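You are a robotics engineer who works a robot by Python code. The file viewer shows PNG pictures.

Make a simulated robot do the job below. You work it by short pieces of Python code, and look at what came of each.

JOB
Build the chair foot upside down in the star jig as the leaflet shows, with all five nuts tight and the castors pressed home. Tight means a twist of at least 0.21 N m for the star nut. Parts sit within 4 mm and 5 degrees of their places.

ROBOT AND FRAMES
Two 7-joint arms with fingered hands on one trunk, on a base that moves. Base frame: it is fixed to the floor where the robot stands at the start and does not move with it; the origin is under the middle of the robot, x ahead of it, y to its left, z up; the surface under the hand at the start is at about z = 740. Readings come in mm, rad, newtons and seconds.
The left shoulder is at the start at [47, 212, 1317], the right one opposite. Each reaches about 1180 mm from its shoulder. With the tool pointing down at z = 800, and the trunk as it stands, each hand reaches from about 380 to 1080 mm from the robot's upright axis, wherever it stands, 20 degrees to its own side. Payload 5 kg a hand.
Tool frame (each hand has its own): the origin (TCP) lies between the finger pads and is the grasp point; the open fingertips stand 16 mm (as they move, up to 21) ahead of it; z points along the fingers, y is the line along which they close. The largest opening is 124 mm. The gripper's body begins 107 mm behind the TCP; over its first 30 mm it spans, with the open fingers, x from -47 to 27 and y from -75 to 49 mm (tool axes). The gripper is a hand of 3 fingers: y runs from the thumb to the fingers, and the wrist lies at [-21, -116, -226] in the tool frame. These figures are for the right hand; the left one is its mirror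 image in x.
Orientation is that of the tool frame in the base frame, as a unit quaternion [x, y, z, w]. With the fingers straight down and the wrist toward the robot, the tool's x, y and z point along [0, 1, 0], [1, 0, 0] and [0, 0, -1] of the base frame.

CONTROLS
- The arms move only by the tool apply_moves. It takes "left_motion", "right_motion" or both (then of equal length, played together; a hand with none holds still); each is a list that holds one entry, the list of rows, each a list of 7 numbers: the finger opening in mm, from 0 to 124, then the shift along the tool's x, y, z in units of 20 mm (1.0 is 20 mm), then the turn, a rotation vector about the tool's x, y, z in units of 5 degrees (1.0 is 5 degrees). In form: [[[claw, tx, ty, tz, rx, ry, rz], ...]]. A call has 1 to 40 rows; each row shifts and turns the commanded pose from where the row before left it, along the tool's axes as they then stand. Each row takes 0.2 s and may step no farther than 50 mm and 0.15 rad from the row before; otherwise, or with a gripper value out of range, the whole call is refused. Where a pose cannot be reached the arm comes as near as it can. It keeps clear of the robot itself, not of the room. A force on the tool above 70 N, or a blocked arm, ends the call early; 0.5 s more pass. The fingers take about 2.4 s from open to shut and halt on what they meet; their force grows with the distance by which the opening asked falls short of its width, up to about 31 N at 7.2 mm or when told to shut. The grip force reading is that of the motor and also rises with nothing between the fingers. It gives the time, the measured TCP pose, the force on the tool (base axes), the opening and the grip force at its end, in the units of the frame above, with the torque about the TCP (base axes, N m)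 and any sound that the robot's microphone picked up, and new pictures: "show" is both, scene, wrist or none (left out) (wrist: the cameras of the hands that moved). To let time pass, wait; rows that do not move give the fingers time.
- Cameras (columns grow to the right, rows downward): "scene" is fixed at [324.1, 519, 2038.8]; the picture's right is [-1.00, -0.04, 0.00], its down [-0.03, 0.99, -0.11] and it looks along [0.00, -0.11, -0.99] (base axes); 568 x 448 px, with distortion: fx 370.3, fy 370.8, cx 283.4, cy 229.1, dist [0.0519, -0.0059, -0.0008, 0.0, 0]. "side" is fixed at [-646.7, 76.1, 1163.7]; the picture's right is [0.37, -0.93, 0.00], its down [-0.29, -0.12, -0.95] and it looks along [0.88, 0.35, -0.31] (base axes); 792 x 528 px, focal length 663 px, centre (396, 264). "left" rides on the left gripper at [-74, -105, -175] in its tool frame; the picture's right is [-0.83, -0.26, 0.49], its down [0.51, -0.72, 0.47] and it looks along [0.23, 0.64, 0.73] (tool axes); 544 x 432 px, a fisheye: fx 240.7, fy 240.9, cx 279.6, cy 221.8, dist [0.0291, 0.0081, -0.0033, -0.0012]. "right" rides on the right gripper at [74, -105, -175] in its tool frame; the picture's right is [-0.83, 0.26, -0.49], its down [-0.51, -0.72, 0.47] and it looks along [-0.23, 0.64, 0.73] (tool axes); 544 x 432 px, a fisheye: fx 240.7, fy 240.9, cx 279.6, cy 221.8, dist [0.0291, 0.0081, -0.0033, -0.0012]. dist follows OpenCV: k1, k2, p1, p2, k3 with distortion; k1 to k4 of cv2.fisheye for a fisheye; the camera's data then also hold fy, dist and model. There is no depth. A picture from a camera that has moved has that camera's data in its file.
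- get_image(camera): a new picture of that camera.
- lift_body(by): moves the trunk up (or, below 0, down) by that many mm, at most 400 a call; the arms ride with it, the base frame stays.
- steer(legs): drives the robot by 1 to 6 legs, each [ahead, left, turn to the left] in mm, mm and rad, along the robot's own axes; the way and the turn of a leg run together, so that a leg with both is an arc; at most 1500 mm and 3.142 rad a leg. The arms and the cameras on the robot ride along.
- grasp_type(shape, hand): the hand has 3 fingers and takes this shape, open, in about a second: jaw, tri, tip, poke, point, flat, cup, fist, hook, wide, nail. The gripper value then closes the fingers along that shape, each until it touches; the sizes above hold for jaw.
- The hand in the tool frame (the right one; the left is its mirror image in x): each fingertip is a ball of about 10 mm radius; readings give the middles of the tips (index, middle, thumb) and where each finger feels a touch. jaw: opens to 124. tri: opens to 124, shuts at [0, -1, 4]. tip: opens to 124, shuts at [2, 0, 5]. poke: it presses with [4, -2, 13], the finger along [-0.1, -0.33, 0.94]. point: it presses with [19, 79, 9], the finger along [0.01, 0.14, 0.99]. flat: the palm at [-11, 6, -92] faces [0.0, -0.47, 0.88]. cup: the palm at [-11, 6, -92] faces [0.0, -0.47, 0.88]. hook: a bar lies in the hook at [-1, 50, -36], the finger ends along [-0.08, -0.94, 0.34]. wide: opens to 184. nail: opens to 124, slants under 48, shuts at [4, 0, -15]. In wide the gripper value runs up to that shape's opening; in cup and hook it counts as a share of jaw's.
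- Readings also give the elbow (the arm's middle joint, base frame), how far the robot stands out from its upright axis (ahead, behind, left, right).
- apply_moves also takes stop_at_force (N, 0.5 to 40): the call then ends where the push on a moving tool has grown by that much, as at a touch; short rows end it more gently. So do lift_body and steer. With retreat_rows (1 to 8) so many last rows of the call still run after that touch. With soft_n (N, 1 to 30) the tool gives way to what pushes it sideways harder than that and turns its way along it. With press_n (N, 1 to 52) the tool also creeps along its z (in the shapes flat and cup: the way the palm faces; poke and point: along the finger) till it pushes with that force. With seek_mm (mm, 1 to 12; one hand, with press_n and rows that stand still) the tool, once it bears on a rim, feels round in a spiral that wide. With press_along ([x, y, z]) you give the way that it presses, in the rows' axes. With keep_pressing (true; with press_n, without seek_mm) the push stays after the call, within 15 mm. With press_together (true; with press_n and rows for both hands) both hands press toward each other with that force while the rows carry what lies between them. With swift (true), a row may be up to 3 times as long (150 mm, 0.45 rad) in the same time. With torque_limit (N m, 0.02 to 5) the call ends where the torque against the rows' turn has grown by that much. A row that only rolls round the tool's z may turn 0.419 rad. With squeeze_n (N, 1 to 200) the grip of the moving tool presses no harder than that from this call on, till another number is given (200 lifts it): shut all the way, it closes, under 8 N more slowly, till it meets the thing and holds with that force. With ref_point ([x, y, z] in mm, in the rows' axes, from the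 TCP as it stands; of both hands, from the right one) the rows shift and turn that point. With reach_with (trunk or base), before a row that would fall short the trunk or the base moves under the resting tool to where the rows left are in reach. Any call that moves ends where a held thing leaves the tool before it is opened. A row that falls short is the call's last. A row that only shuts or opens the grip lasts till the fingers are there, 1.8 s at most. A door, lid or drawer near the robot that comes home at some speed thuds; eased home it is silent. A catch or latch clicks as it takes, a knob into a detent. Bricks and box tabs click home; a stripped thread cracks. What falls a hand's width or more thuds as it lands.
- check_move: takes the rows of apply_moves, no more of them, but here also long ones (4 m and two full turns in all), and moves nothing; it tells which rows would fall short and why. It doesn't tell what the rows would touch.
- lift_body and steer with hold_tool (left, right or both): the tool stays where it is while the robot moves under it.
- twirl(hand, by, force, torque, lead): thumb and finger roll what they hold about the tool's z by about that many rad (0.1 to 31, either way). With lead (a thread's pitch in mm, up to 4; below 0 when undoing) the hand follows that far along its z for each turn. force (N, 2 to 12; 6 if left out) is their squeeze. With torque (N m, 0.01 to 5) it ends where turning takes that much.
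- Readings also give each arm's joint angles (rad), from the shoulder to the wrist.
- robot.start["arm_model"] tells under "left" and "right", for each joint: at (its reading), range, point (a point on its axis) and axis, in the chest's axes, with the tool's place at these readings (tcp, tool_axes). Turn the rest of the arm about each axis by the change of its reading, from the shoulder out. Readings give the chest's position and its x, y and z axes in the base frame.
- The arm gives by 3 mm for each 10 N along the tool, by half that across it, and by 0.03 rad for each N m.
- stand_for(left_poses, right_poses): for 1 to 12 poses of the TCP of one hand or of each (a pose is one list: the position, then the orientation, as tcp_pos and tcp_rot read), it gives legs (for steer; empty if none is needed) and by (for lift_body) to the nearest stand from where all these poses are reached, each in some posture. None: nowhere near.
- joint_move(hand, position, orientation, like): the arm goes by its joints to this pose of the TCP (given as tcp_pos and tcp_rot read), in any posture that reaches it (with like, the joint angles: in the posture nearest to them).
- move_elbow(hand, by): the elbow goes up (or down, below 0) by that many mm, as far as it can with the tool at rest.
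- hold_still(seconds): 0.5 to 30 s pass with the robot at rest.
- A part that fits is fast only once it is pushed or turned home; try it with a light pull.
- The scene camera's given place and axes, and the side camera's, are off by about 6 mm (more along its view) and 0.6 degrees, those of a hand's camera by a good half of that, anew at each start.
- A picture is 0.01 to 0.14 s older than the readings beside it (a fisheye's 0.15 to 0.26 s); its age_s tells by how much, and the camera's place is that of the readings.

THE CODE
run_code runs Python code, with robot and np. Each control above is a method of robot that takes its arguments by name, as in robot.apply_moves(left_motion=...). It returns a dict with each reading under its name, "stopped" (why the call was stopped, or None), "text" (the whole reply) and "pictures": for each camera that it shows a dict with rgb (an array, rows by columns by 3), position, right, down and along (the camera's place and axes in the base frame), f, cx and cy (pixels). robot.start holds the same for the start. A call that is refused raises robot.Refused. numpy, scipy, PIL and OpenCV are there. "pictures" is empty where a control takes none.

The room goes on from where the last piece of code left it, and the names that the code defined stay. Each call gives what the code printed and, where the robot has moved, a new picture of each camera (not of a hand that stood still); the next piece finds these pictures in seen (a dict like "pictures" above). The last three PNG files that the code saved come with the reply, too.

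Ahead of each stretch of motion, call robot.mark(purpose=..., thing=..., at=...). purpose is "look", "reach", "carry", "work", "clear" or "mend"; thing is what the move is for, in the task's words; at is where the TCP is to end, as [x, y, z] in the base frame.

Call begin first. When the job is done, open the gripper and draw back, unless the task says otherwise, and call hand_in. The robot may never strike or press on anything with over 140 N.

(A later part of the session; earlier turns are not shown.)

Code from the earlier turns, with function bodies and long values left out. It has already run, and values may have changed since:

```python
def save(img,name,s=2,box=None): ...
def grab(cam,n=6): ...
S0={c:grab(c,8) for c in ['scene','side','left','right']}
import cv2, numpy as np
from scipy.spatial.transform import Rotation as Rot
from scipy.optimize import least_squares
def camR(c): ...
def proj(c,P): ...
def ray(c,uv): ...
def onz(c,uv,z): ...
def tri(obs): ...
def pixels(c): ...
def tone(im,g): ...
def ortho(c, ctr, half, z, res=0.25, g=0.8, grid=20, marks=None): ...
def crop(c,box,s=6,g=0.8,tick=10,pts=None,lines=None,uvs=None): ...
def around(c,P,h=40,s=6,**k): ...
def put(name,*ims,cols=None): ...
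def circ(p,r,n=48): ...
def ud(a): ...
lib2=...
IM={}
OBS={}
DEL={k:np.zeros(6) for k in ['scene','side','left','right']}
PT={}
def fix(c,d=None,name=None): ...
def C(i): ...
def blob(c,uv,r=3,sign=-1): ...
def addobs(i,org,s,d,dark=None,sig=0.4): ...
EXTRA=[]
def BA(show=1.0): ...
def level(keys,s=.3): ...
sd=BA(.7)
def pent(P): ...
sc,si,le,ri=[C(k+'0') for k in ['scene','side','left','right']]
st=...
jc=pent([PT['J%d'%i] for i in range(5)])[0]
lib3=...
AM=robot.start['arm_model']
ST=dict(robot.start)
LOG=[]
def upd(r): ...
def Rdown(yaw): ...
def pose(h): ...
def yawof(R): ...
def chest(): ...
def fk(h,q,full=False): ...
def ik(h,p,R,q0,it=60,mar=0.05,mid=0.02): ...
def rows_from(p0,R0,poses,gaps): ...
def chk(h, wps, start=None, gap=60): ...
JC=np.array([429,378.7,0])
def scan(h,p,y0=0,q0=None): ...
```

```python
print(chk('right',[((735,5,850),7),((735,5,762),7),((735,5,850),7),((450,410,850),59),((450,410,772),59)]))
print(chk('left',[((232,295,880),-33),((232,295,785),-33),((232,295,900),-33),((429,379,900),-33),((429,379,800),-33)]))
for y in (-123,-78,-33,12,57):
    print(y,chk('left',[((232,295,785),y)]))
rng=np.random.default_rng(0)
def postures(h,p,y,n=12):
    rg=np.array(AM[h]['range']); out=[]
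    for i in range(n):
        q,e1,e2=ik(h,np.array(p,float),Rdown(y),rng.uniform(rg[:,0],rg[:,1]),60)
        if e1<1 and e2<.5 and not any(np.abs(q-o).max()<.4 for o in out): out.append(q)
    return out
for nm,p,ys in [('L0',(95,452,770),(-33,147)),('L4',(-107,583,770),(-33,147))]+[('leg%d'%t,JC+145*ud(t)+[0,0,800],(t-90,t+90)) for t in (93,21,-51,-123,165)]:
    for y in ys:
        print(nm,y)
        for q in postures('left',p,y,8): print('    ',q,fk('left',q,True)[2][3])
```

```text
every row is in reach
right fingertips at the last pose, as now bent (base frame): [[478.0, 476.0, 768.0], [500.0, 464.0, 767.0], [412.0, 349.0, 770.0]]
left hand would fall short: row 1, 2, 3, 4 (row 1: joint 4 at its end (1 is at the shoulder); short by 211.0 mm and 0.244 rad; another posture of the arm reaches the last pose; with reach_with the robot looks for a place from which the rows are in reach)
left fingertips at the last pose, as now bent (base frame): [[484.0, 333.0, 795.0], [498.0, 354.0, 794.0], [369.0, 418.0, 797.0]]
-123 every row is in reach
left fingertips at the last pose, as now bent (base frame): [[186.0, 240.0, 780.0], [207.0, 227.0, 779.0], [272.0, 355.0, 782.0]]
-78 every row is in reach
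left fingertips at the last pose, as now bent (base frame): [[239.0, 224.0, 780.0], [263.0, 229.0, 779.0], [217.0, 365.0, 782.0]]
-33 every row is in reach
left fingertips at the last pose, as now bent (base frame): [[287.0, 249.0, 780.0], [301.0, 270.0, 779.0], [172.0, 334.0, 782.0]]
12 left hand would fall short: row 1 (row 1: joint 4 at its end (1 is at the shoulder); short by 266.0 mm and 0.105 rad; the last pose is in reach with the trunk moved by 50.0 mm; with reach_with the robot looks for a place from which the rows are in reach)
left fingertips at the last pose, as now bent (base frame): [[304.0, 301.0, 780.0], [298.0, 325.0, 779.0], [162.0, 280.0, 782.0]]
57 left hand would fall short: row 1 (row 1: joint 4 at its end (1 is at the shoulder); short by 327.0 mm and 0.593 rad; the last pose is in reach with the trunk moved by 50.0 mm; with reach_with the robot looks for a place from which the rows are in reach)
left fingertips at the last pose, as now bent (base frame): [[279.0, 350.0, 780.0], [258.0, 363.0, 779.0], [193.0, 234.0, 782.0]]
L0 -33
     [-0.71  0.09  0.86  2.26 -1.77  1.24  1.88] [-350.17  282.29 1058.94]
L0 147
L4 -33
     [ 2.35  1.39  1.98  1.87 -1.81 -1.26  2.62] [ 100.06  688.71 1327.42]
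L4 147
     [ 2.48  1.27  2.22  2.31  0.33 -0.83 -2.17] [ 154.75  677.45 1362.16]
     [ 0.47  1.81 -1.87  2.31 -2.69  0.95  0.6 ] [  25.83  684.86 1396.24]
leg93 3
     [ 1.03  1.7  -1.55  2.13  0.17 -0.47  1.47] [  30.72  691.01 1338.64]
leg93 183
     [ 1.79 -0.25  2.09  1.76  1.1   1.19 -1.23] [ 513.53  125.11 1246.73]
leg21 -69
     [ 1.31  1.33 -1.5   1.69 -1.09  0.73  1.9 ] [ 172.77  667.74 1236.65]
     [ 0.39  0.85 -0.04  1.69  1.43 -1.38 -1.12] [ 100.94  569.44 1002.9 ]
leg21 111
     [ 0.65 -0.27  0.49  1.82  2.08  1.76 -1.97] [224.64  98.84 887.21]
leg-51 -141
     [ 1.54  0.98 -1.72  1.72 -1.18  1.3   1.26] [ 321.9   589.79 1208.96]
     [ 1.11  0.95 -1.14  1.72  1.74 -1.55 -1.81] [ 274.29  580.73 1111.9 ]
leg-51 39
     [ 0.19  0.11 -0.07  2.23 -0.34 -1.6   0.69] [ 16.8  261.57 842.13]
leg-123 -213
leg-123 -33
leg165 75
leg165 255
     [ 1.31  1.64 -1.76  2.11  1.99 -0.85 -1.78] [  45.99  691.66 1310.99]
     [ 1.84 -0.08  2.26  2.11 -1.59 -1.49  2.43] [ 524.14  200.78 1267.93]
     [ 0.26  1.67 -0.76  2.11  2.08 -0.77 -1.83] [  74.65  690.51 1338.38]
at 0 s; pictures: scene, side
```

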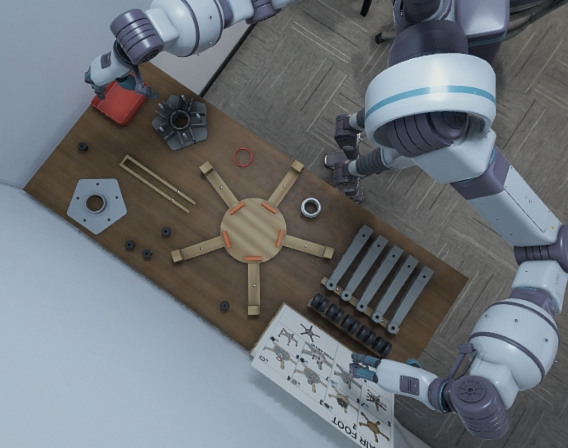

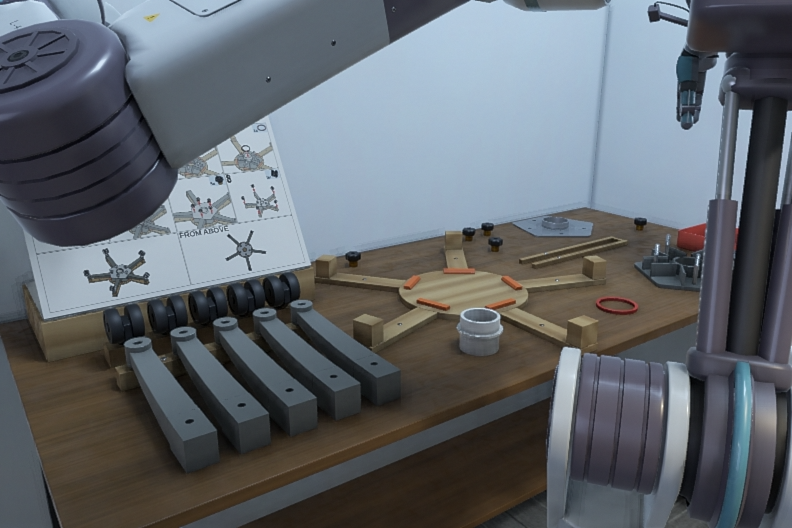

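```python
LD=56.87
def legg(i,s=75): return PT['L%dh'%i]*[1,1,0]+s*ud(LD)
def short(t): return t.split('\n')[0][:230]
for h,y0s in (('left',(LD-90,LD-270,LD+90)),('right',(LD+90,LD-90))):
  for i in (0,2,4):
    for y0 in y0s:
        g=legg(i)
        pre=[(g+[0,0,900],y0),(g+[0,0,772],y0)]
        if h=='right': pre=[((430,380,950),60)]+pre
        t=chk(h,pre)
        print(h,i,round(y0),short(t))
        if 'every row' not in t: continue
        for th in (93,21,-51,-123,165):
            d=(th-LD+180)%360-180; ok=[]
            for dd in ([d] if abs(d)<170 else [d,d-360*np.sign(d)]):
                p=JC+145*ud(th)
                t=chk(h,pre+[(g+[0,0,880],y0),(p+[0,0,880],y0+dd),(p+[0,0,790],y0+dd)])
                print('      ->',th,round(y0+dd),short(t))
```

```text
left 0 -33 every row is in reach
      -> 93 3 every row is in reach
      -> 21 -69 every row is in reach
      -> -51 -141 every row is in reach
      -> -123 -213 every row is in reach
      -> -123 147 left hand would fall short: row 4, 5, 6, 7 (row 4: joint 4 at its end (1 is at the shoulder); short by 83.0 mm and 0.803 rad; another posture of the arm reaches the last pose; with reach_with the robot looks for a place from which
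      -> 165 75 left hand would fall short: row 4, 5, 6 (row 4: joint 4 at its end (1 is at the shoulder); short by 67.0 mm and 0.628 rad; another posture of the arm reaches the last pose; with reach_with the robot looks for a place from which th
left 0 -213 left hand would fall short: row 3, 4 (row 3: joint 4 at its end (1 is at the shoulder); short by 55.0 mm and 0.628 rad; another posture of the arm reaches the last pose; with reach_with the robot looks for a place from which the r
left 0 147 left hand would fall short: row 1, 2, 3 (row 1: joint 4 at its end (1 is at the shoulder); short by 43.0 mm and 0.332 rad; another posture of the arm reaches the last pose; with reach_with the robot looks for a place from which th
left 2 -33 every row is in reach
      -> 93 3 every row is in reach
      -> 21 -69 every row is in reach
      -> -51 -141 every row is in reach
      -> -123 -213 every row is in reach
      -> -123 147 left hand would fall short: row 4, 5, 6, 7 (row 4: joint 4 at its end (1 is at the shoulder); short by 60.0 mm and 0.419 rad; another posture of the arm reaches the last pose; with reach_with the robot looks for a place from which
      -> 165 75 left hand would fall short: row 4, 5, 6 (row 4: joint 4 at its end (1 is at the shoulder); short by 43.0 mm and 0.279 rad; another posture of the arm reaches the last pose; with reach_with the robot looks for a place from which th
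left 2 -213 left hand would fall short: row 3, 4 (row 3: joint 1, 4, 6, 7 at its end (1 is at the shoulder); short by 45.0 mm and 0.628 rad; another posture of the arm reaches the last pose; with reach_with the robot looks for a place from wh
left 2 147 left hand would fall short: row 1, 2, 3 (row 1: joint 4 at its end (1 is at the shoulder); short by 16.0 mm and 0.14 rad; another posture of the arm reaches the last pose; with reach_with the robot looks for a place from which the
left 4 -33 every row is in reach
      -> 93 3 every row is in reach
      -> 21 -69 every row is in reach
      -> -51 -141 every row is in reach
      -> -123 -213 every row is in reach
      -> -123 147 left hand would fall short: row 4, 5, 6, 7 (row 4: joint 4 at its end (1 is at the shoulder); short by 18.0 mm and 0.105 rad; another posture of the arm reaches the last pose; with reach_with the robot looks for a place from which
      -> 165 75 left hand would fall short: row 4, 5, 6 (row 4: joint 4 at its end (1 is at the shoulder); short by 8.0 mm and 0.035 rad; another posture of the arm reaches the last pose; with reach_with the robot looks for a place from which the
left 4 -213 left hand would fall short: row 3, 4 (row 3: joint 1, 6, 7 at its end (1 is at the shoulder); short by 76.0 mm and 1.012 rad; another posture of the arm reaches the last pose; with reach_with the robot looks for a place from which
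left 4 147 left hand would fall short: row 2 (row 2: joint 4 at its end (1 is at the shoulder); short by 102.0 mm and 0.942 rad; another posture of the arm reaches the last pose; with reach_with the robot looks for a place from which the row
right 0 147 every row is in reach
      -> 93 183 right hand would fall short: row 6, 7 (row 6: joint 2 at its end (1 is at the shoulder); short by 241.0 mm and 0.454 rad; no clear posture reaches the last pose from here; it does with the base 0.0 mm ahead and 100.0 to the left a
      -> 21 111 every row is in reach
      -> -51 39 every row is in reach
      -> -123 -33 every row is in reach
      -> -123 327 right hand would fall short: row 6, 7, 8, 9 (row 6: joint 2 at its end (1 is at the shoulder); short by 45.0 mm and 0.454 rad; another posture of the arm reaches the last pose; with reach_with the robot looks for a place from whic
      -> 165 255 right hand would fall short: row 6, 7, 8 (row 6: joint 2 at its end (1 is at the shoulder); short by 69.0 mm and 0.663 rad; no clear posture reaches the last pose from here; it does with the base 0.0 mm ahead and 100.0 to the left
right 0 -33 right hand would fall short: row 3, 4 (row 3: joint 2, 6 at its end (1 is at the shoulder); short by 155.0 mm and 0.733 rad; no clear posture reaches the last pose from here; it does with the base 141.0 mm ahead and 141.0 to the l
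right 2 147 right hand would fall short: row 3, 4 (row 3: joint 2 at its end (1 is at the shoulder); short by 106.0 mm and 0.332 rad; no clear posture reaches the last pose from here; it does with the base 71.0 mm ahead and 71.0 to the left; 
right 2 -33 right hand would fall short: row 2, 3, 4 (row 2: joint 2, 6 at its end (1 is at the shoulder); short by 30.0 mm and 0.105 rad; no clear posture reaches the last pose from here; it does with the base 141.0 mm ahead and 141.0 to the
right 4 147 right hand would fall short: row 3, 4 (row 3: joint 2 at its end (1 is at the shoulder); short by 237.0 mm and 0.611 rad; no clear posture reaches the last pose from here; it does with the base 0.0 mm ahead and 100.0 to the left; 
right 4 -33 right hand would fall short: row 2, 3, 4 (row 2: joint 2 at its end (1 is at the shoulder); short by 76.0 mm and 0.227 rad; no clear posture reaches the last pose from here; it does with the base 0.0 mm ahead and 200.0 to the left
at 0 s; pictures: scene, side
```

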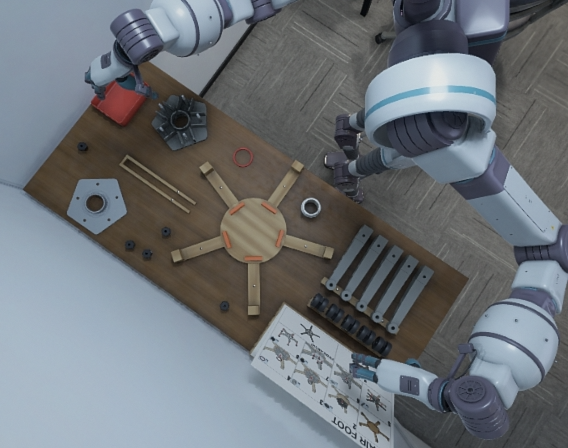

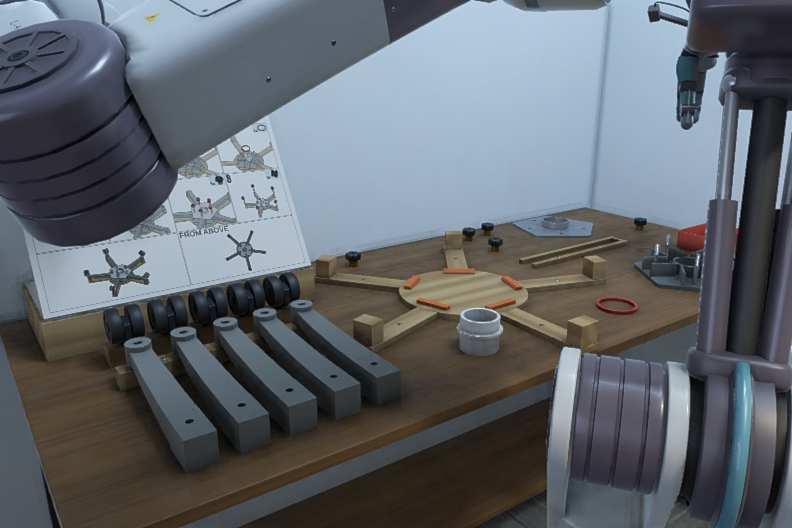

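```python
lib4 = r'''
GAP={'left':124.,'right':124.}
def mkpath(p0,y0,wps,rad=40,v=42.,w=7.5,acc=14.,vend=None):
    # wps: (pos,yaw); corners are rounded; returns samples [x,y,z,yaw]
    K=v/w; W=[np.r_[p0,y0*K]]+[np.r_[np.array(p,float),y*K] for p,y in wps]
    nrm=lambda d: np.maximum(np.linalg.norm(d[...,:3],axis=-1),np.abs(d[...,3]))
    rads=rad if hasattr(rad,'__len__') else [rad]*len(W)
    pts=[W[0]]
    for i in range(1,len(W)-1):
        a=W[i-1]-W[i]; b=W[i+1]-W[i]; la,lb=nrm(a),nrm(b)
        if la<1e-6 or lb<1e-6: continue
        ra=min(rads[i-1],la*(0.5 if i>1 else .8)); rb=min(rads[i-1]*1.5,lb*(0.5 if i<len(W)-2 else .8))
        if i==len(W)-2: rb=min(rb,rads[i-1]); ra=min(rads[i-1]*1.5,la*(0.5 if i>1 else .8))
        A=W[i]+a/la*ra; B=W[i]+b/lb*rb
        for t in np.linspace(0,1,16): pts.append((1-t)**2*A+2*t*(1-t)*W[i]+t*t*B)
    pts.append(W[-1]); pts=np.array(pts); s=np.r_[0,np.cumsum(nrm(np.diff(pts,axis=0)))]; L=s[-1]
    for n in range(1,200):
        k=np.arange(n); prof=np.minimum(np.minimum((k+.7)*acc,(n-k-.4)*acc*.8),v)
        if prof.sum()>=L: break
    ss=np.cumsum(prof)*L/prof.sum()
    out=np.stack([np.interp(ss,s,pts[:,j]) for j in range(4)],1); out[:,3]/=K
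    return out
YAW={'left':0.,'right':0.}
def curyaw(h):
    y=yawof(pose(h)[1]); YAW[h]+= (y-YAW[h]+180)%360-180; return YAW[h]
def build(h,wps,gap=None,gspan=(0,0.7),start=None,**k):
    p0,R0=start or pose(h); y0=curyaw(h)
    S=mkpath(p0,y0,wps,**k); n=len(S); g0=GAP[h]; g1=g0 if gap is None else gap
    f=np.clip(((np.arange(n)+1)/n-gspan[0])/(gspan[1]-gspan[0]),0,1)
    return rows_from(p0,R0,[(s[:3],Rdown(s[3])) for s in S],g0+(g1-g0)*f),S
def rep(h,r=None):
    p,R=pose(h); z=R[:,2]
    print(h,'t',ST['t'],'pos',p,'yaw %.2f'%curyaw(h),'tilt',np.degrees(z[:2]),'F',ST[h+'_wrist_force'],'T',ST[h+'_torque'],'gap',ST[h+'_finger_gap'],'grip',ST[h+'_grip_force'],'stopped',ST.get('stopped'))
    if r is not None:
        skip=('left_','right_','t:','trunk','robot x','stands','chest')
        ex=[l for l in r['text'].split('\n') if not l.startswith(skip) or 'touch' in l or 'mean' in l]
        if ex: print('   ',' | '.join(ex))
def play(h,rows,**k):
    r=None
    while rows:
        r=upd(robot.apply_moves(**{h+'_motion':[rows[:40]]},**k)); GAP[h]=rows[:40][-1][0]; rows=rows[40:]
        if r['stopped']: break
    rep(h,r); return r
def go(h,wps,gap=None,gspan=(0,0.7),opt={},check=True,**k):
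    rows,S=build(h,wps,gap,gspan,**k)
    if check:
        t=robot.check_move(**{h+'_motion':[rows[:40]]})['text']
        if 'every row is in reach' not in t: raise RuntimeError(t)
    YAW[h]=S[-1,3]
    return play(h,rows,**opt)
def snap(tag,cams,n=4):
    for c in cams:
        p=grab(c,n); p['cam']=c
        if c in('left','right'): p['tool']=pose(c)
        IM[c+tag]=p
def tips(h):
    p,R=pose(h); return p+np.array(ST[h+'_fingertips'])@R.T
'''
open('lib4.py','w').write(lib4); exec(lib4)
HUB=np.array([699.5,-1,0]); HA=5.2
yaw=HA+4.2; G=HUB+46.25*ud(HA)+2*ud(yaw+90)
robot.mark(purpose='reach',thing='hub',at=[float(G[0]),float(G[1]),770.])
r=go('right',[(G+[0,0,850],yaw)],gap=60)
print(r['text'])
snap('1',['right','scene','side'])
put('a.png',crop(IM['right1'],(0,0,544,432),3,tick=20))
```

```text
right t 2.1 pos [743.3   5.4 850.5] yaw 9.41 tilt [-0.01  0.16] F [-0.2, -0.9, -1.1] T [0.0, -0.03, 0.03] gap 59.3 grip 0.0 stopped None
    right joints allow a turn about the tool's z of: [1.745, -3.665]
t: 2.1
left_tcp_pos: [58.3, 732.1, 1058.0]
left_tcp_rot: [0.708, 0.707, 0.0, 0.0]
left_wrist_force: [-1.0, 0.4, -0.2]
left_torque: [-0.02, 0.02, 0.02]
left_finger_gap: 123.6
left_grip_force: 0.1
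left_shape: jaw
left_fingertips: [[-9.1, 71.8, 3.6], [16.1, 71.5, 5.4], [-0.6, -72.0, 1.9]]
left_joint angles: [-0.728, 0.422, 1.618, 2.016, 1.677, -1.511, -0.703]
left_elbow: [-319.6, 440.2, 1113.1]
right_tcp_pos: [743.3, 5.4, 850.5]
right_tcp_rot: [0.647, 0.763, 0.001, -0.001]
right_wrist_force: [-0.2, -0.9, -1.1]
right_torque: [0.0, -0.03, 0.03]
right_finger_gap: 59.3
right_grip_force: 0.0
right_shape: jaw
right_fingertips: [[7.7, 38.0, 5.3], [-14.8, 39.8, 5.2], [-0.1, -41.5, 2.5]]
right_joint angles: [0.977, 0.353, -0.834, 1.716, 0.311, -1.384, 0.695]
right_elbow: [347.4, -353.7, 965.4]
right joints allow a turn about the tool's z of: [1.745, -3.665]
trunk travel left (down, up): [-504.0, 60.0]
robot x, y, heading: [3.0, 2.5, -0.003]
stands out: [829.0, 418.0, 809.0, 442.0]
chest position: [28.2, 0.3, 1324.8]
chest axes: [[0.9458, 0.0, -0.3248], [0.0, 1.0, 0.0], [0.3248, 0.0, 0.9458]]
at 2 s; pictures: scene, right, side, a.png
```

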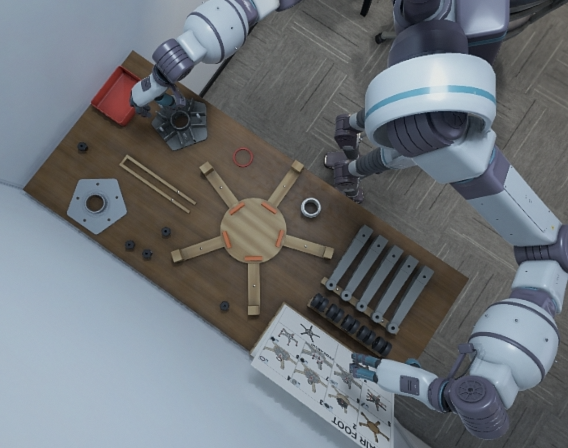

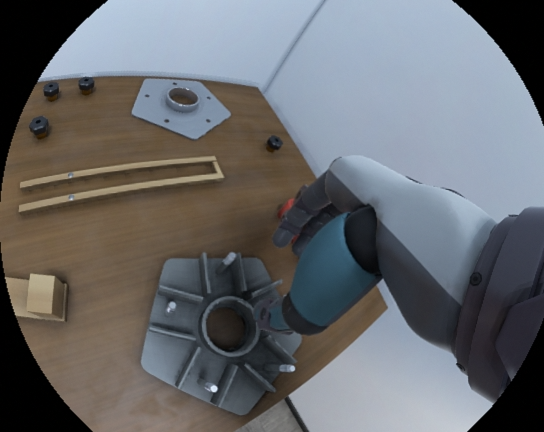

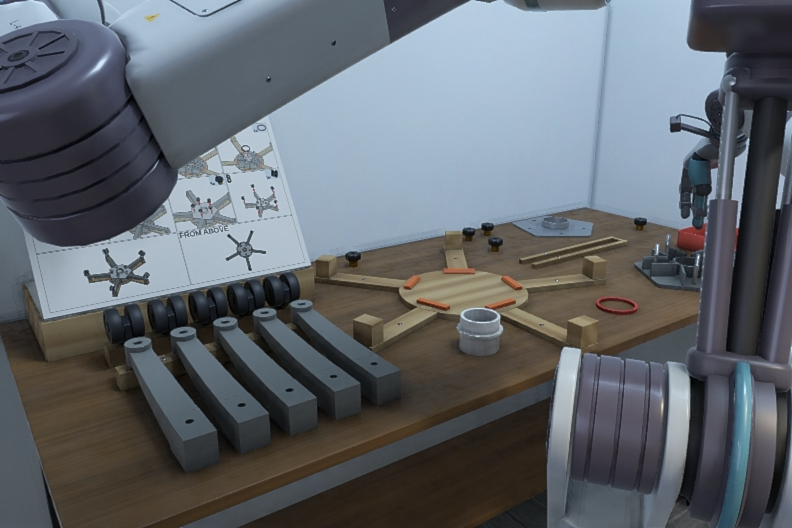

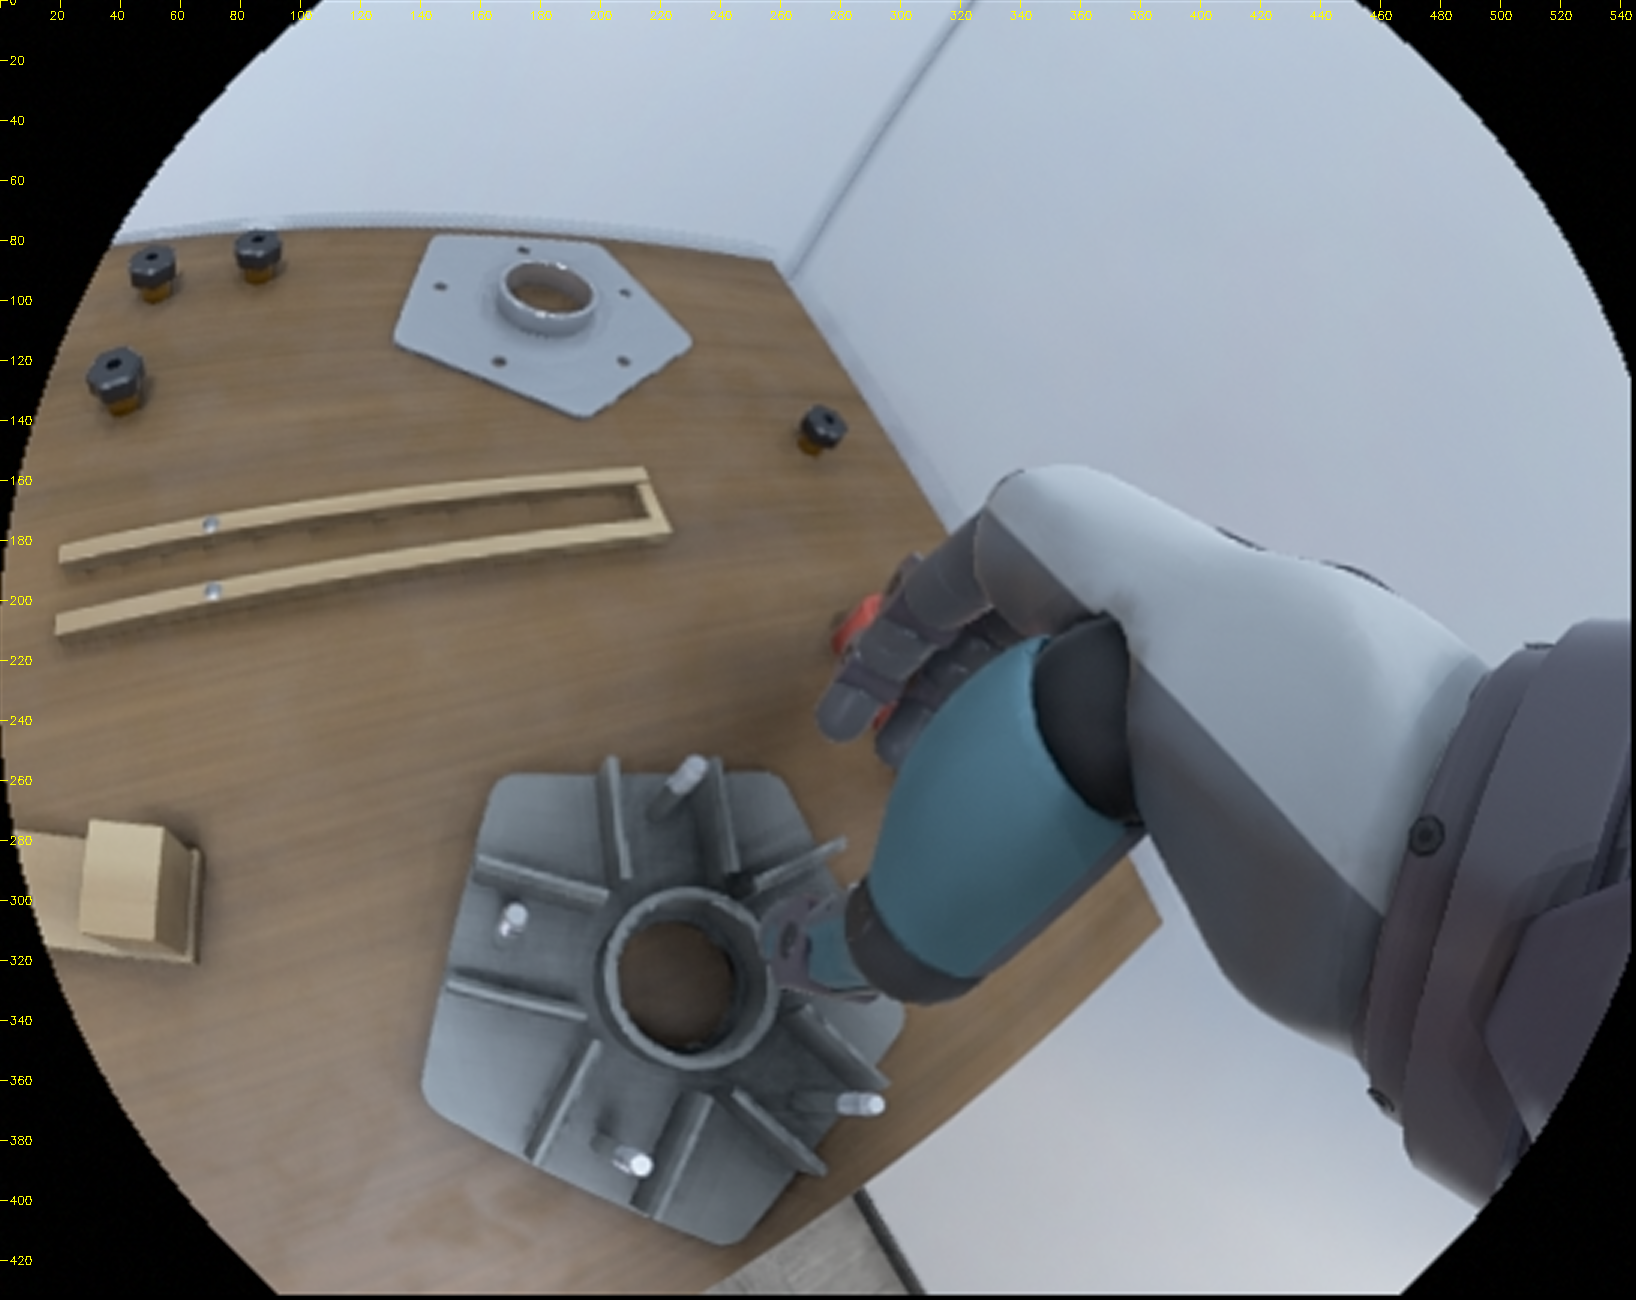

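```python
def autoobs(i,keys,size,sign=-1,sig=.25,tol=2.5):
    c=C(i)
    for k in keys:
        uv=proj(c,PT[k]); d=np.linalg.norm(PT[k]-c['position']); r=max(2.6,size*c['f']/d*0.5+1.3)
        H,W=c['rgb'].shape[:2]
        if not(5<uv[0]<W-5 and 5<uv[1]<H-5): print(k,'out'); continue
        u2=blob(c,uv,r,sign)
        if np.linalg.norm(u2-uv)<tol: OBS[(i,k)]=(u2,sig); print(k,(u2-uv).round(1),end='; ')
        else: print(k,'far',u2-uv,end='; ')
    print()
autoobs('right1',['Pa','Pb','Pc','Pd','Pe'],9); autoobs('right1',['N1','N2','N3','N4'],7)
addobs('right1',(0,0),3,dict(Ua=(212,591),Ub=(210,524)),sig=.4)
put('a.png',crop(IM['right1'],(135,240,310,420),8,g=.7))
```

```text
Pa [-1.5 -0.5]; Pb [-1.1 -0.5]; Pc [-1.  -0.4]; Pd [-1.1 -0.3]; Pe [-1.3 -0.4]; 
N1 [-0.8 -1. ]; N2 [-0.6 -0.5]; N3 [-0.9 -0.5]; N4 [-1.5 -1.1];
at 2 s; pictures: a.png
```

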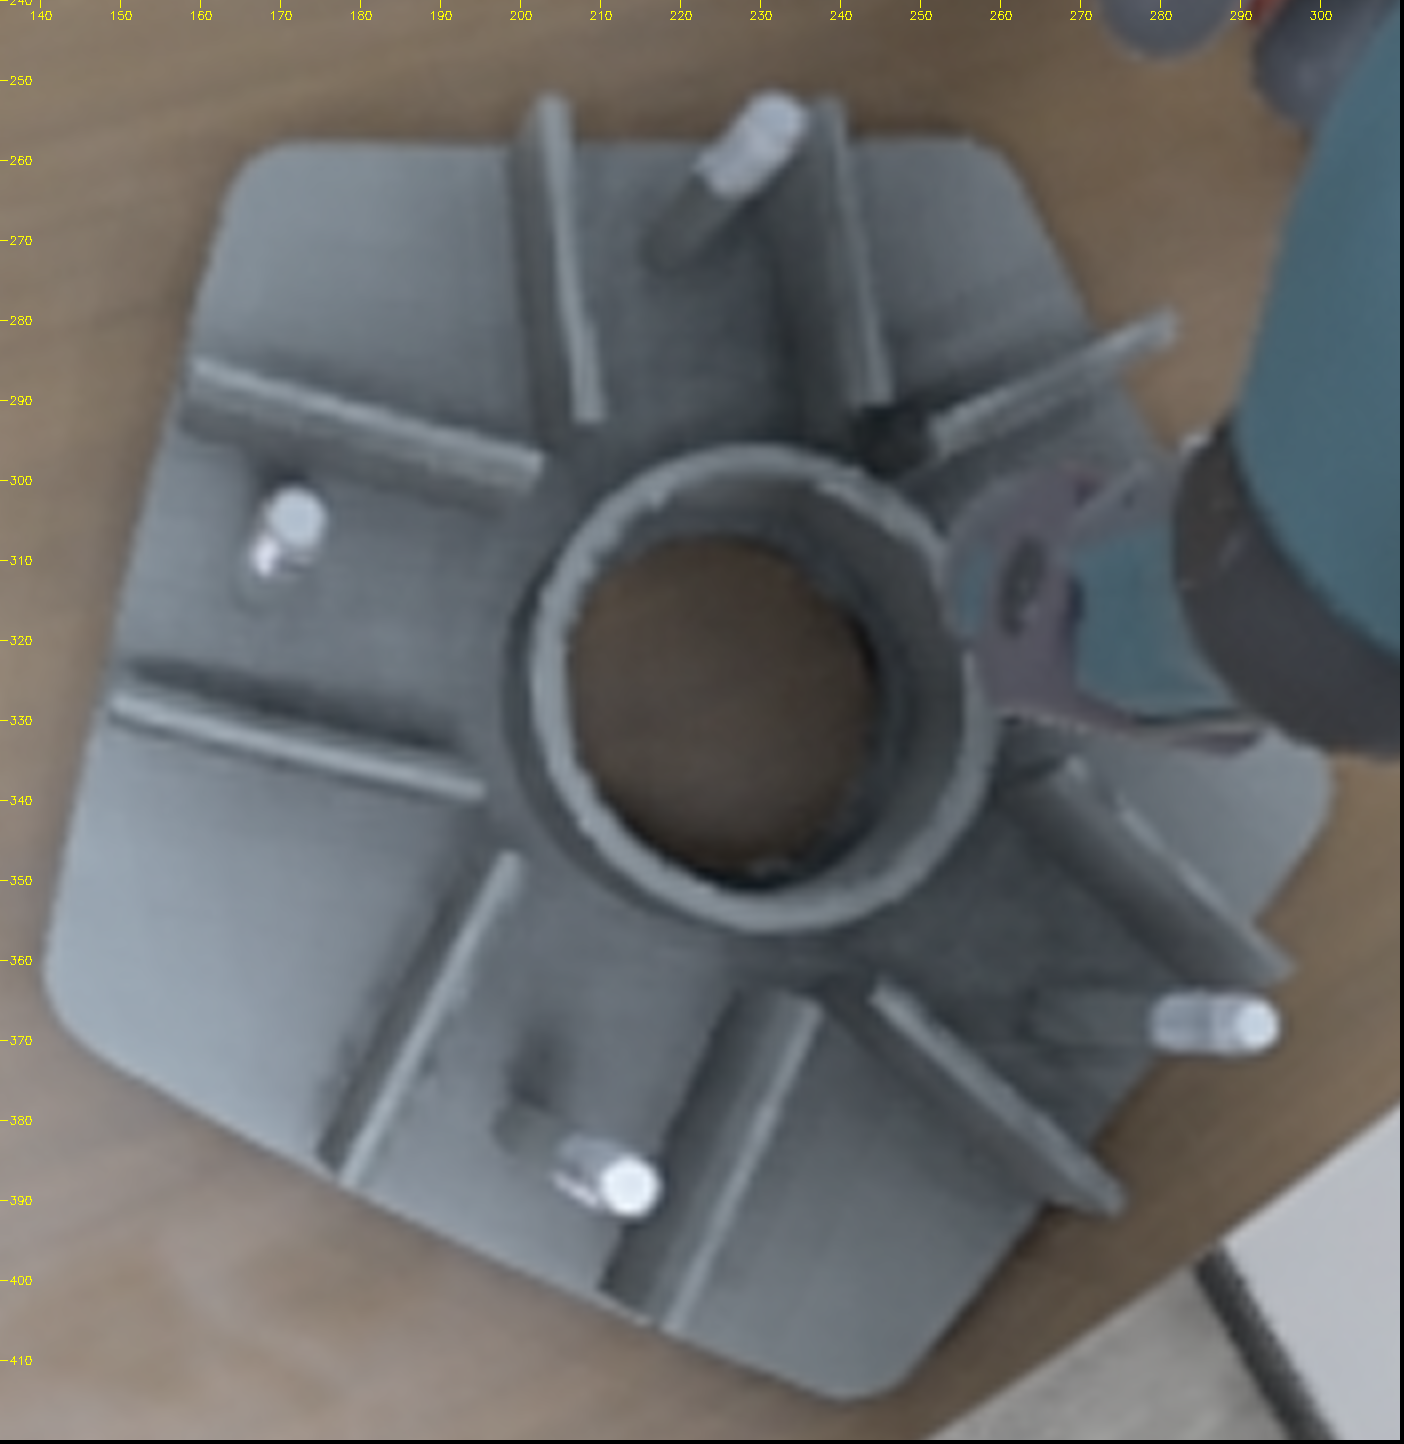

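```python
addobs('right1',(135,240),8,dict(Ha=(296,518),Hb=(774,120),Hc=(631,1186),Hd=(1254,1025)),sig=.25)
addobs('right0',(140,285),9,dict(Ha=(346,659),Hb=(609,304),Hc=(634,1025),Hd=(1032,857)),sig=.35)
addobs('side0',(620,200),7,dict(Ha=(1066-804,309),Hb=(1141-804,240),Hc=(1350-804,378)),sig=.5)
EXTRA.append(level(['Ha','Hb','Hc','Hd']))
sd=BA(.6)
for k in ['Ha','Hb','Hc','Hd','J2','Pa','N1']: print(k,PT[k],sd[k])
def fitpent(P,ks):
    P=np.array(P); f=lambda x:(np.array([x[:2]+x[2]*ud(x[3]+72*k)[:2] for k in ks])-P[:,:2]).ravel()
    d=P[0]-P.mean(0); s=least_squares(f,[*P.mean(0)[:2],70,np.degrees(np.arctan2(d[1],d[0]))-72*ks[0]]); return s.x,s.fun
x,e=fitpent([PT[k] for k in ['Hb','Ha','Hc','Hd']],[0,1,2,3]); print(x,e)
def hublines(c,a,z0):
    c=np.array([c[0],c[1],z0]); L=[circ(c+[0,0,30],34),circ(c+[0,0,30],29.5)]
    for k in range(5):
        u=ud(a+72*k); v=ud(a+72*k+90)
        L.append(circ(c+70*u+[0,0,65],4)); L.append([c+88*u+t*v+[0,0,8] for t in np.linspace(-55,55,9)])
        for s in(-1,1): L.append([c+t*u+s*22*v+[0,0,30] for t in (40,64,88)])
    return L
put('a.png',crop(C('right1'),(135,240,310,420),6,g=.7,lines=hublines(x[:2],x[3],PT['Ha'][2]-65)),crop(C('side1'),(620,200,730,310),7,g=.6,lines=hublines(x[:2],x[3],PT['Ha'][2]-65)))
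```

```text
left0 21 rms 0.12 []
right0 16 rms 0.14 []
right1 15 rms 0.07 []
scene0 30 rms 0.12 []
side0 32 rms 0.13 []
scene [ 3.11 -1.54  8.9 ] [0.05 0.23 0.15] +- [2.93 3.27 2.82] [0.16 0.13 0.11]
side [-0.82 -1.12 -6.09] [ 0.1  -0.26 -0.02] +- [2.39 2.43 3.02] [0.1  0.11 0.09]
left [-0.95  0.81 -0.04] [-0.03  0.1   0.11] +- [1.69 1.72 2.4 ] [0.11 0.14 0.13]
right [-0.    1.68 -4.5 ] [ 0.22 -0.17  0.3 ] +- [1.65 1.66 2.47] [0.1  0.13 0.11]
Ha [668.9   65.53 806.9 ] [2.06 1.7  2.31]
Hb [747.99  47.46 806.92] [2.15 1.76 2.31]
Hc [626.66  -5.04 806.91] [2.06 1.71 2.31]
Hd [680.06 -66.48 806.88] [2.11 1.85 2.32]
J2 [544.99 232.82 752.71] [2.09 1.69 2.29]
Pa [974.68 234.94 745.21] [2.54 1.96 2.51]
N1 [722.84 394.41 769.29] [2.18 1.78 2.39]
[695.83   1.44  69.57  41.12] [ 0.25 -0.26 -0.39 -0.11 -0.12  0.27  0.27  0.11]
at 2 s; pictures: a.png
```

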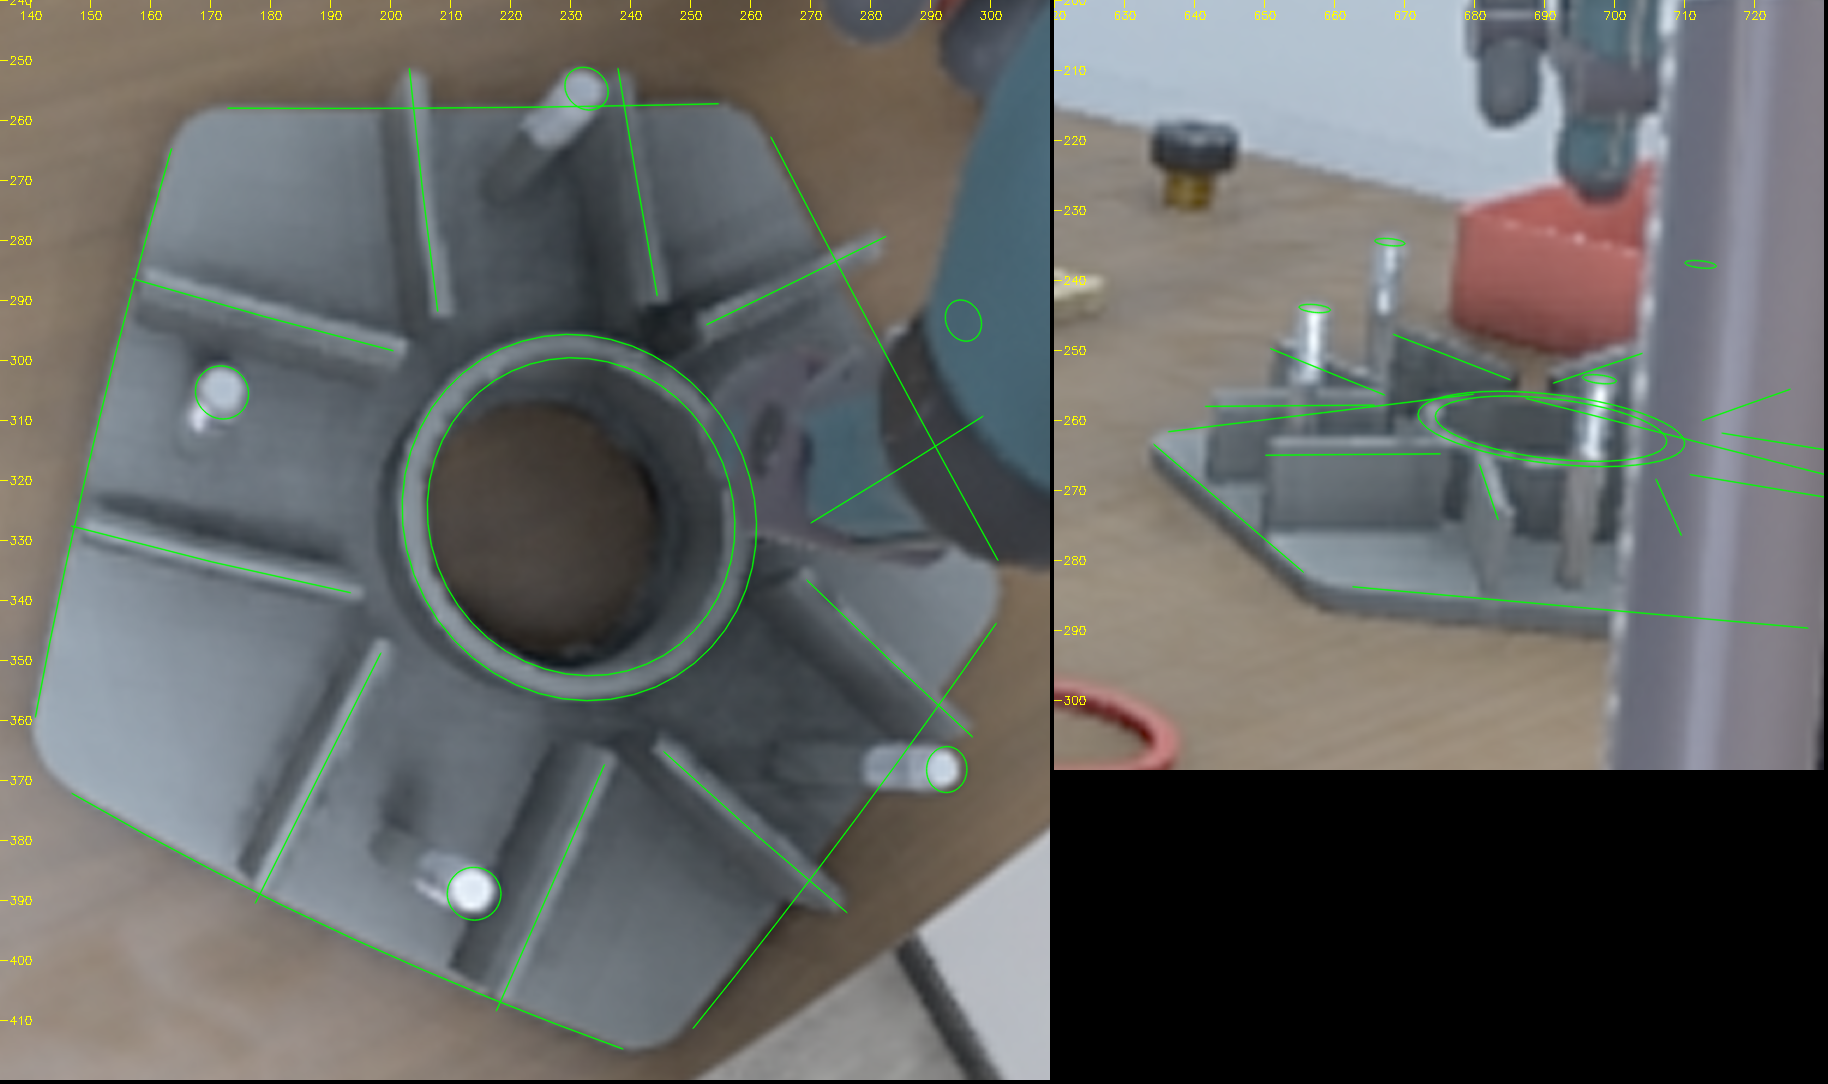

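```python
HUB=np.array([696.3,1.0,0]); HA=5.1
yaw=HA+3.6; G=HUB+46.5*ud(HA)+1.8*ud(yaw+90)
robot.mark(purpose='reach',thing='hub',at=[float(G[0]),float(G[1]),767.])
rows,S=build('right',[(G+[0,0,767],yaw)],v=25,acc=10)
rows+=[[0,0,0,0,0,0,0]]
r=play('right',rows); print(G, ST['right_fingertips'])
snap('2',['right','side'])
c=C('right2')
def ball(c,p,r=10):
    d=p-c['position']; d/=np.linalg.norm(d); a=np.cross(d,[0,0,1.]); a/=np.linalg.norm(a); b=np.cross(d,a); t=np.linspace(0,2*np.pi,33)
    return p+r*(np.outer(np.cos(t),a)+np.outer(np.sin(t),b))
put('a.png',crop(c,(110,150,380,420),5,g=.7,lines=hublines(HUB,41.1,741.5)+[ball(c,p) for p in tips('right')]))
```

```text
right t 6.2 pos [744.1   6.6 766.5] yaw 8.92 tilt [0. 0.] F [0.1, -0.9, -0.4] T [-0.08, -0.09, 0.04] gap 27.5 grip 21.8 stopped None
    right_touch: [[13.0, 21.2, 4.4], [-20.7, 18.4, 5.0], [-0.2, -13.4, 3.5]] | right joints allow a turn about the tool's z of: [1.92, -3.491]
[742.34   6.91   0.  ] [[7.1, 25.2, 3.8], [-15.3, 23.3, 5.4], [1.0, -20.2, 2.9]]
at 6 s; pictures: scene, right, side, a.png
```

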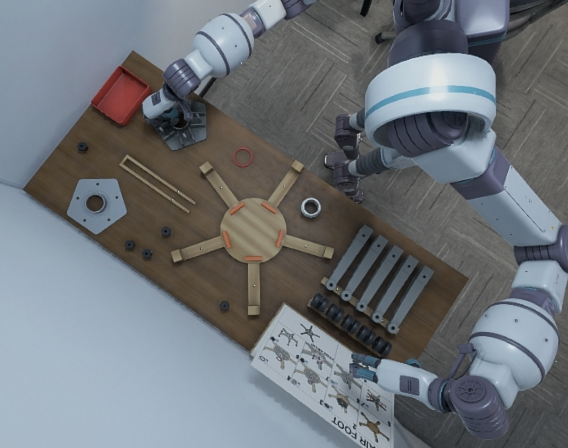

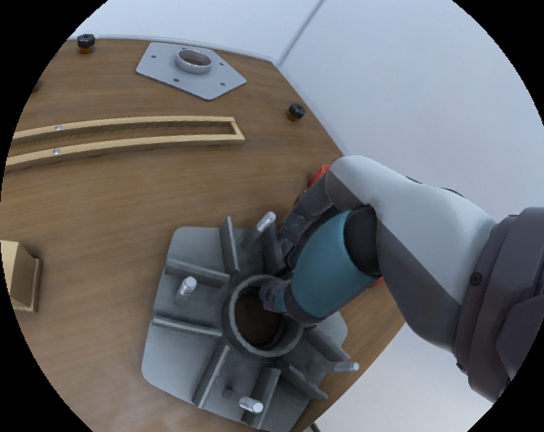

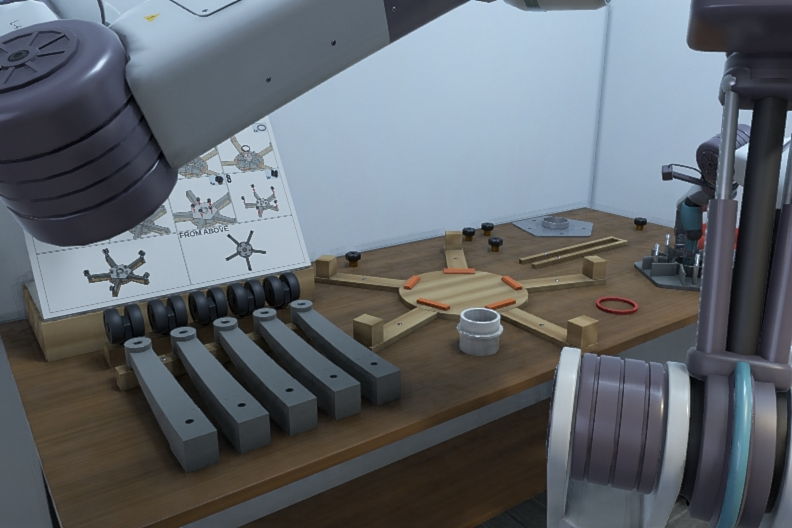

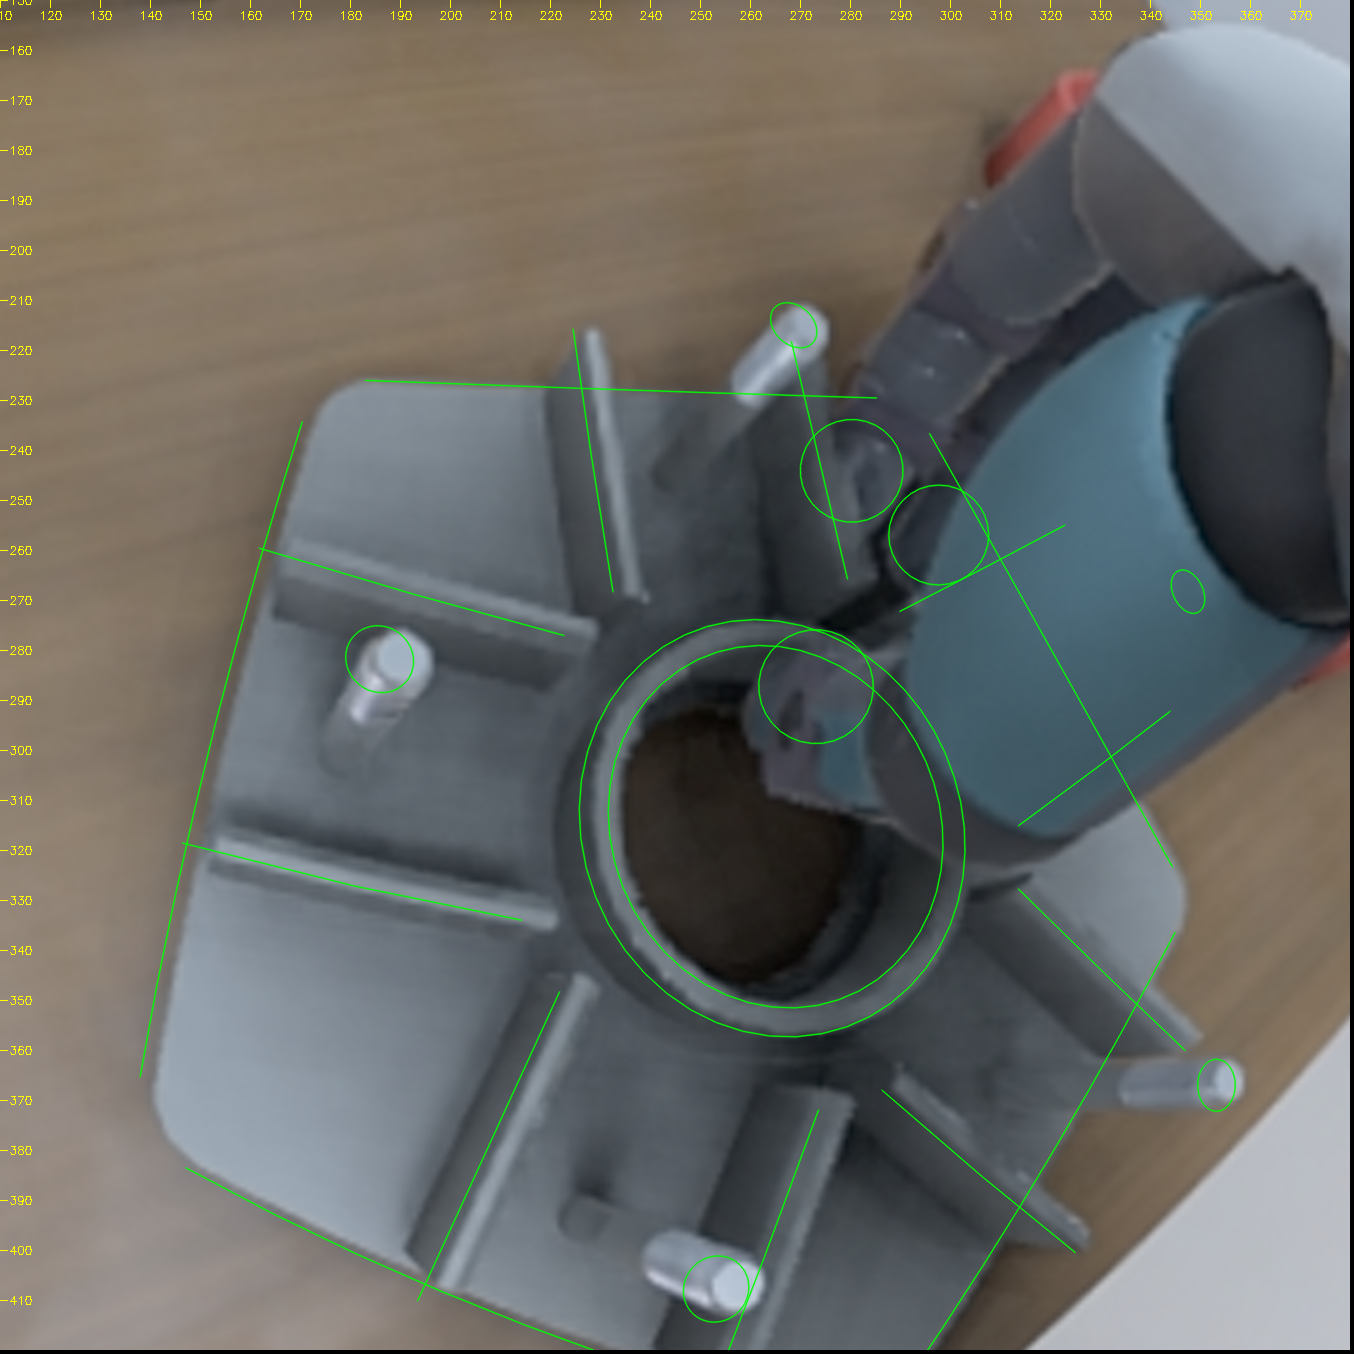

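```python
lib5 = r'''
CMD={}
def integrate(p,R,rows):
    for r in rows:
        p=p+R@(np.array(r[1:4])*20); R=R@Rot.from_rotvec(np.radians(np.array(r[4:7])*5)).as_matrix()
    return p,R
def build(h,wps,gap=None,gspan=(0,0.7),start=None,**k):
    p0,R0=start or CMD[h]; y0=curyaw(h); y0+=(yawof(R0)-y0+180)%360-180
    S=mkpath(p0,y0,wps,**k); n=len(S); g0=GAP[h]; g1=g0 if gap is None else gap
    f=np.clip(((np.arange(n)+1)/n-gspan[0])/(gspan[1]-gspan[0]),0,1)
    return rows_from(p0,R0,[(s[:3],Rdown(s[3])) for s in S],g0+(g1-g0)*f),S
def play(h,rows,**k):
    r=None
    while rows:
        r=upd(robot.apply_moves(**{h+'_motion':[rows[:40]]},**k)); GAP[h]=rows[:40][-1][0]
        CMD[h]=integrate(*CMD[h],rows[:40]); rows=rows[40:]
        if r['stopped'] or any(a in k for a in('press_n','soft_n','seek_mm')):
            CMD[h]=pose(h); break
    y=yawof(CMD[h][1]); YAW[h]+= (y-YAW[h]+180)%360-180
    rep(h,r); print('    cmd-meas',CMD[h][0]-pose(h)[0]); return r
def mark(purpose,thing,at): robot.mark(purpose=purpose,thing=thing,at=[round(float(v),1) for v in at])
def still(g,n=1): return [[float(g),0,0,0,0,0,0] for i in range(n)]
def Z(z): return np.array([0,0,float(z)])
def XY(p): return np.array([p[0],p[1],0.])
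'''
open('lib5.py','w').write(lib5); exec(lib5)
CMD['left']=pose('left'); CMD['right']=pose('right')
autoobs('right2',['Pa','Pb','Pc','Pe'],7); autoobs('right2',['N4','N3'],5)
JC,_,JA,_=pent([PT['J%d'%i] for i in range(5)]); JC=XY(JC); print(JC,JA)
yaw=JA+36+3.8; T=JC+47*ud(JA+36)+1.8*ud(yaw+90)
mark('carry','hub',T+Z(777))
p=CMD['right'][0]
r=go('right',[(XY(p)+Z(855),8.9),(T+Z(855),yaw),(T+Z(800),yaw)],v=36,w=6,acc=10)
print(ST['right_fingertips'])
snap('3',['right','scene','side'])
put('a.png',crop(IM['right3'],(0,0,544,432),3,tick=20))
```

```text
Pa [0.8 0.4]; Pb [0.9 0.4]; Pc [0.6 0.2]; Pe [0.7 0.2]; 
N4 [0.7 0.4]; N3 [ 0.3 -0. ]; 
[426.29 380.5    0.  ] 20.949844371380173
right t 10.8 pos [450.5 424.3 799.1] yaw 60.45 tilt [ 0.08 -0.14] F [-0.1, 0.0, -4.0] T [0.14, -0.09, -0.01] gap 26.6 grip 31.7 stopped None
    right_touch: [[12.8, 20.8, 3.5], [-20.0, 19.9, 7.9], [0.0, -12.8, 2.8]] | right joints allow a turn about the tool's z of: [1.396, -1.745]
    cmd-meas [-0.15 -3.52  0.9 ]
[[7.5, 24.2, 3.8], [-15.3, 23.3, 5.4], [1.0, -20.2, 2.9]]
at 11 s; pictures: scene, right, side, a.png
```

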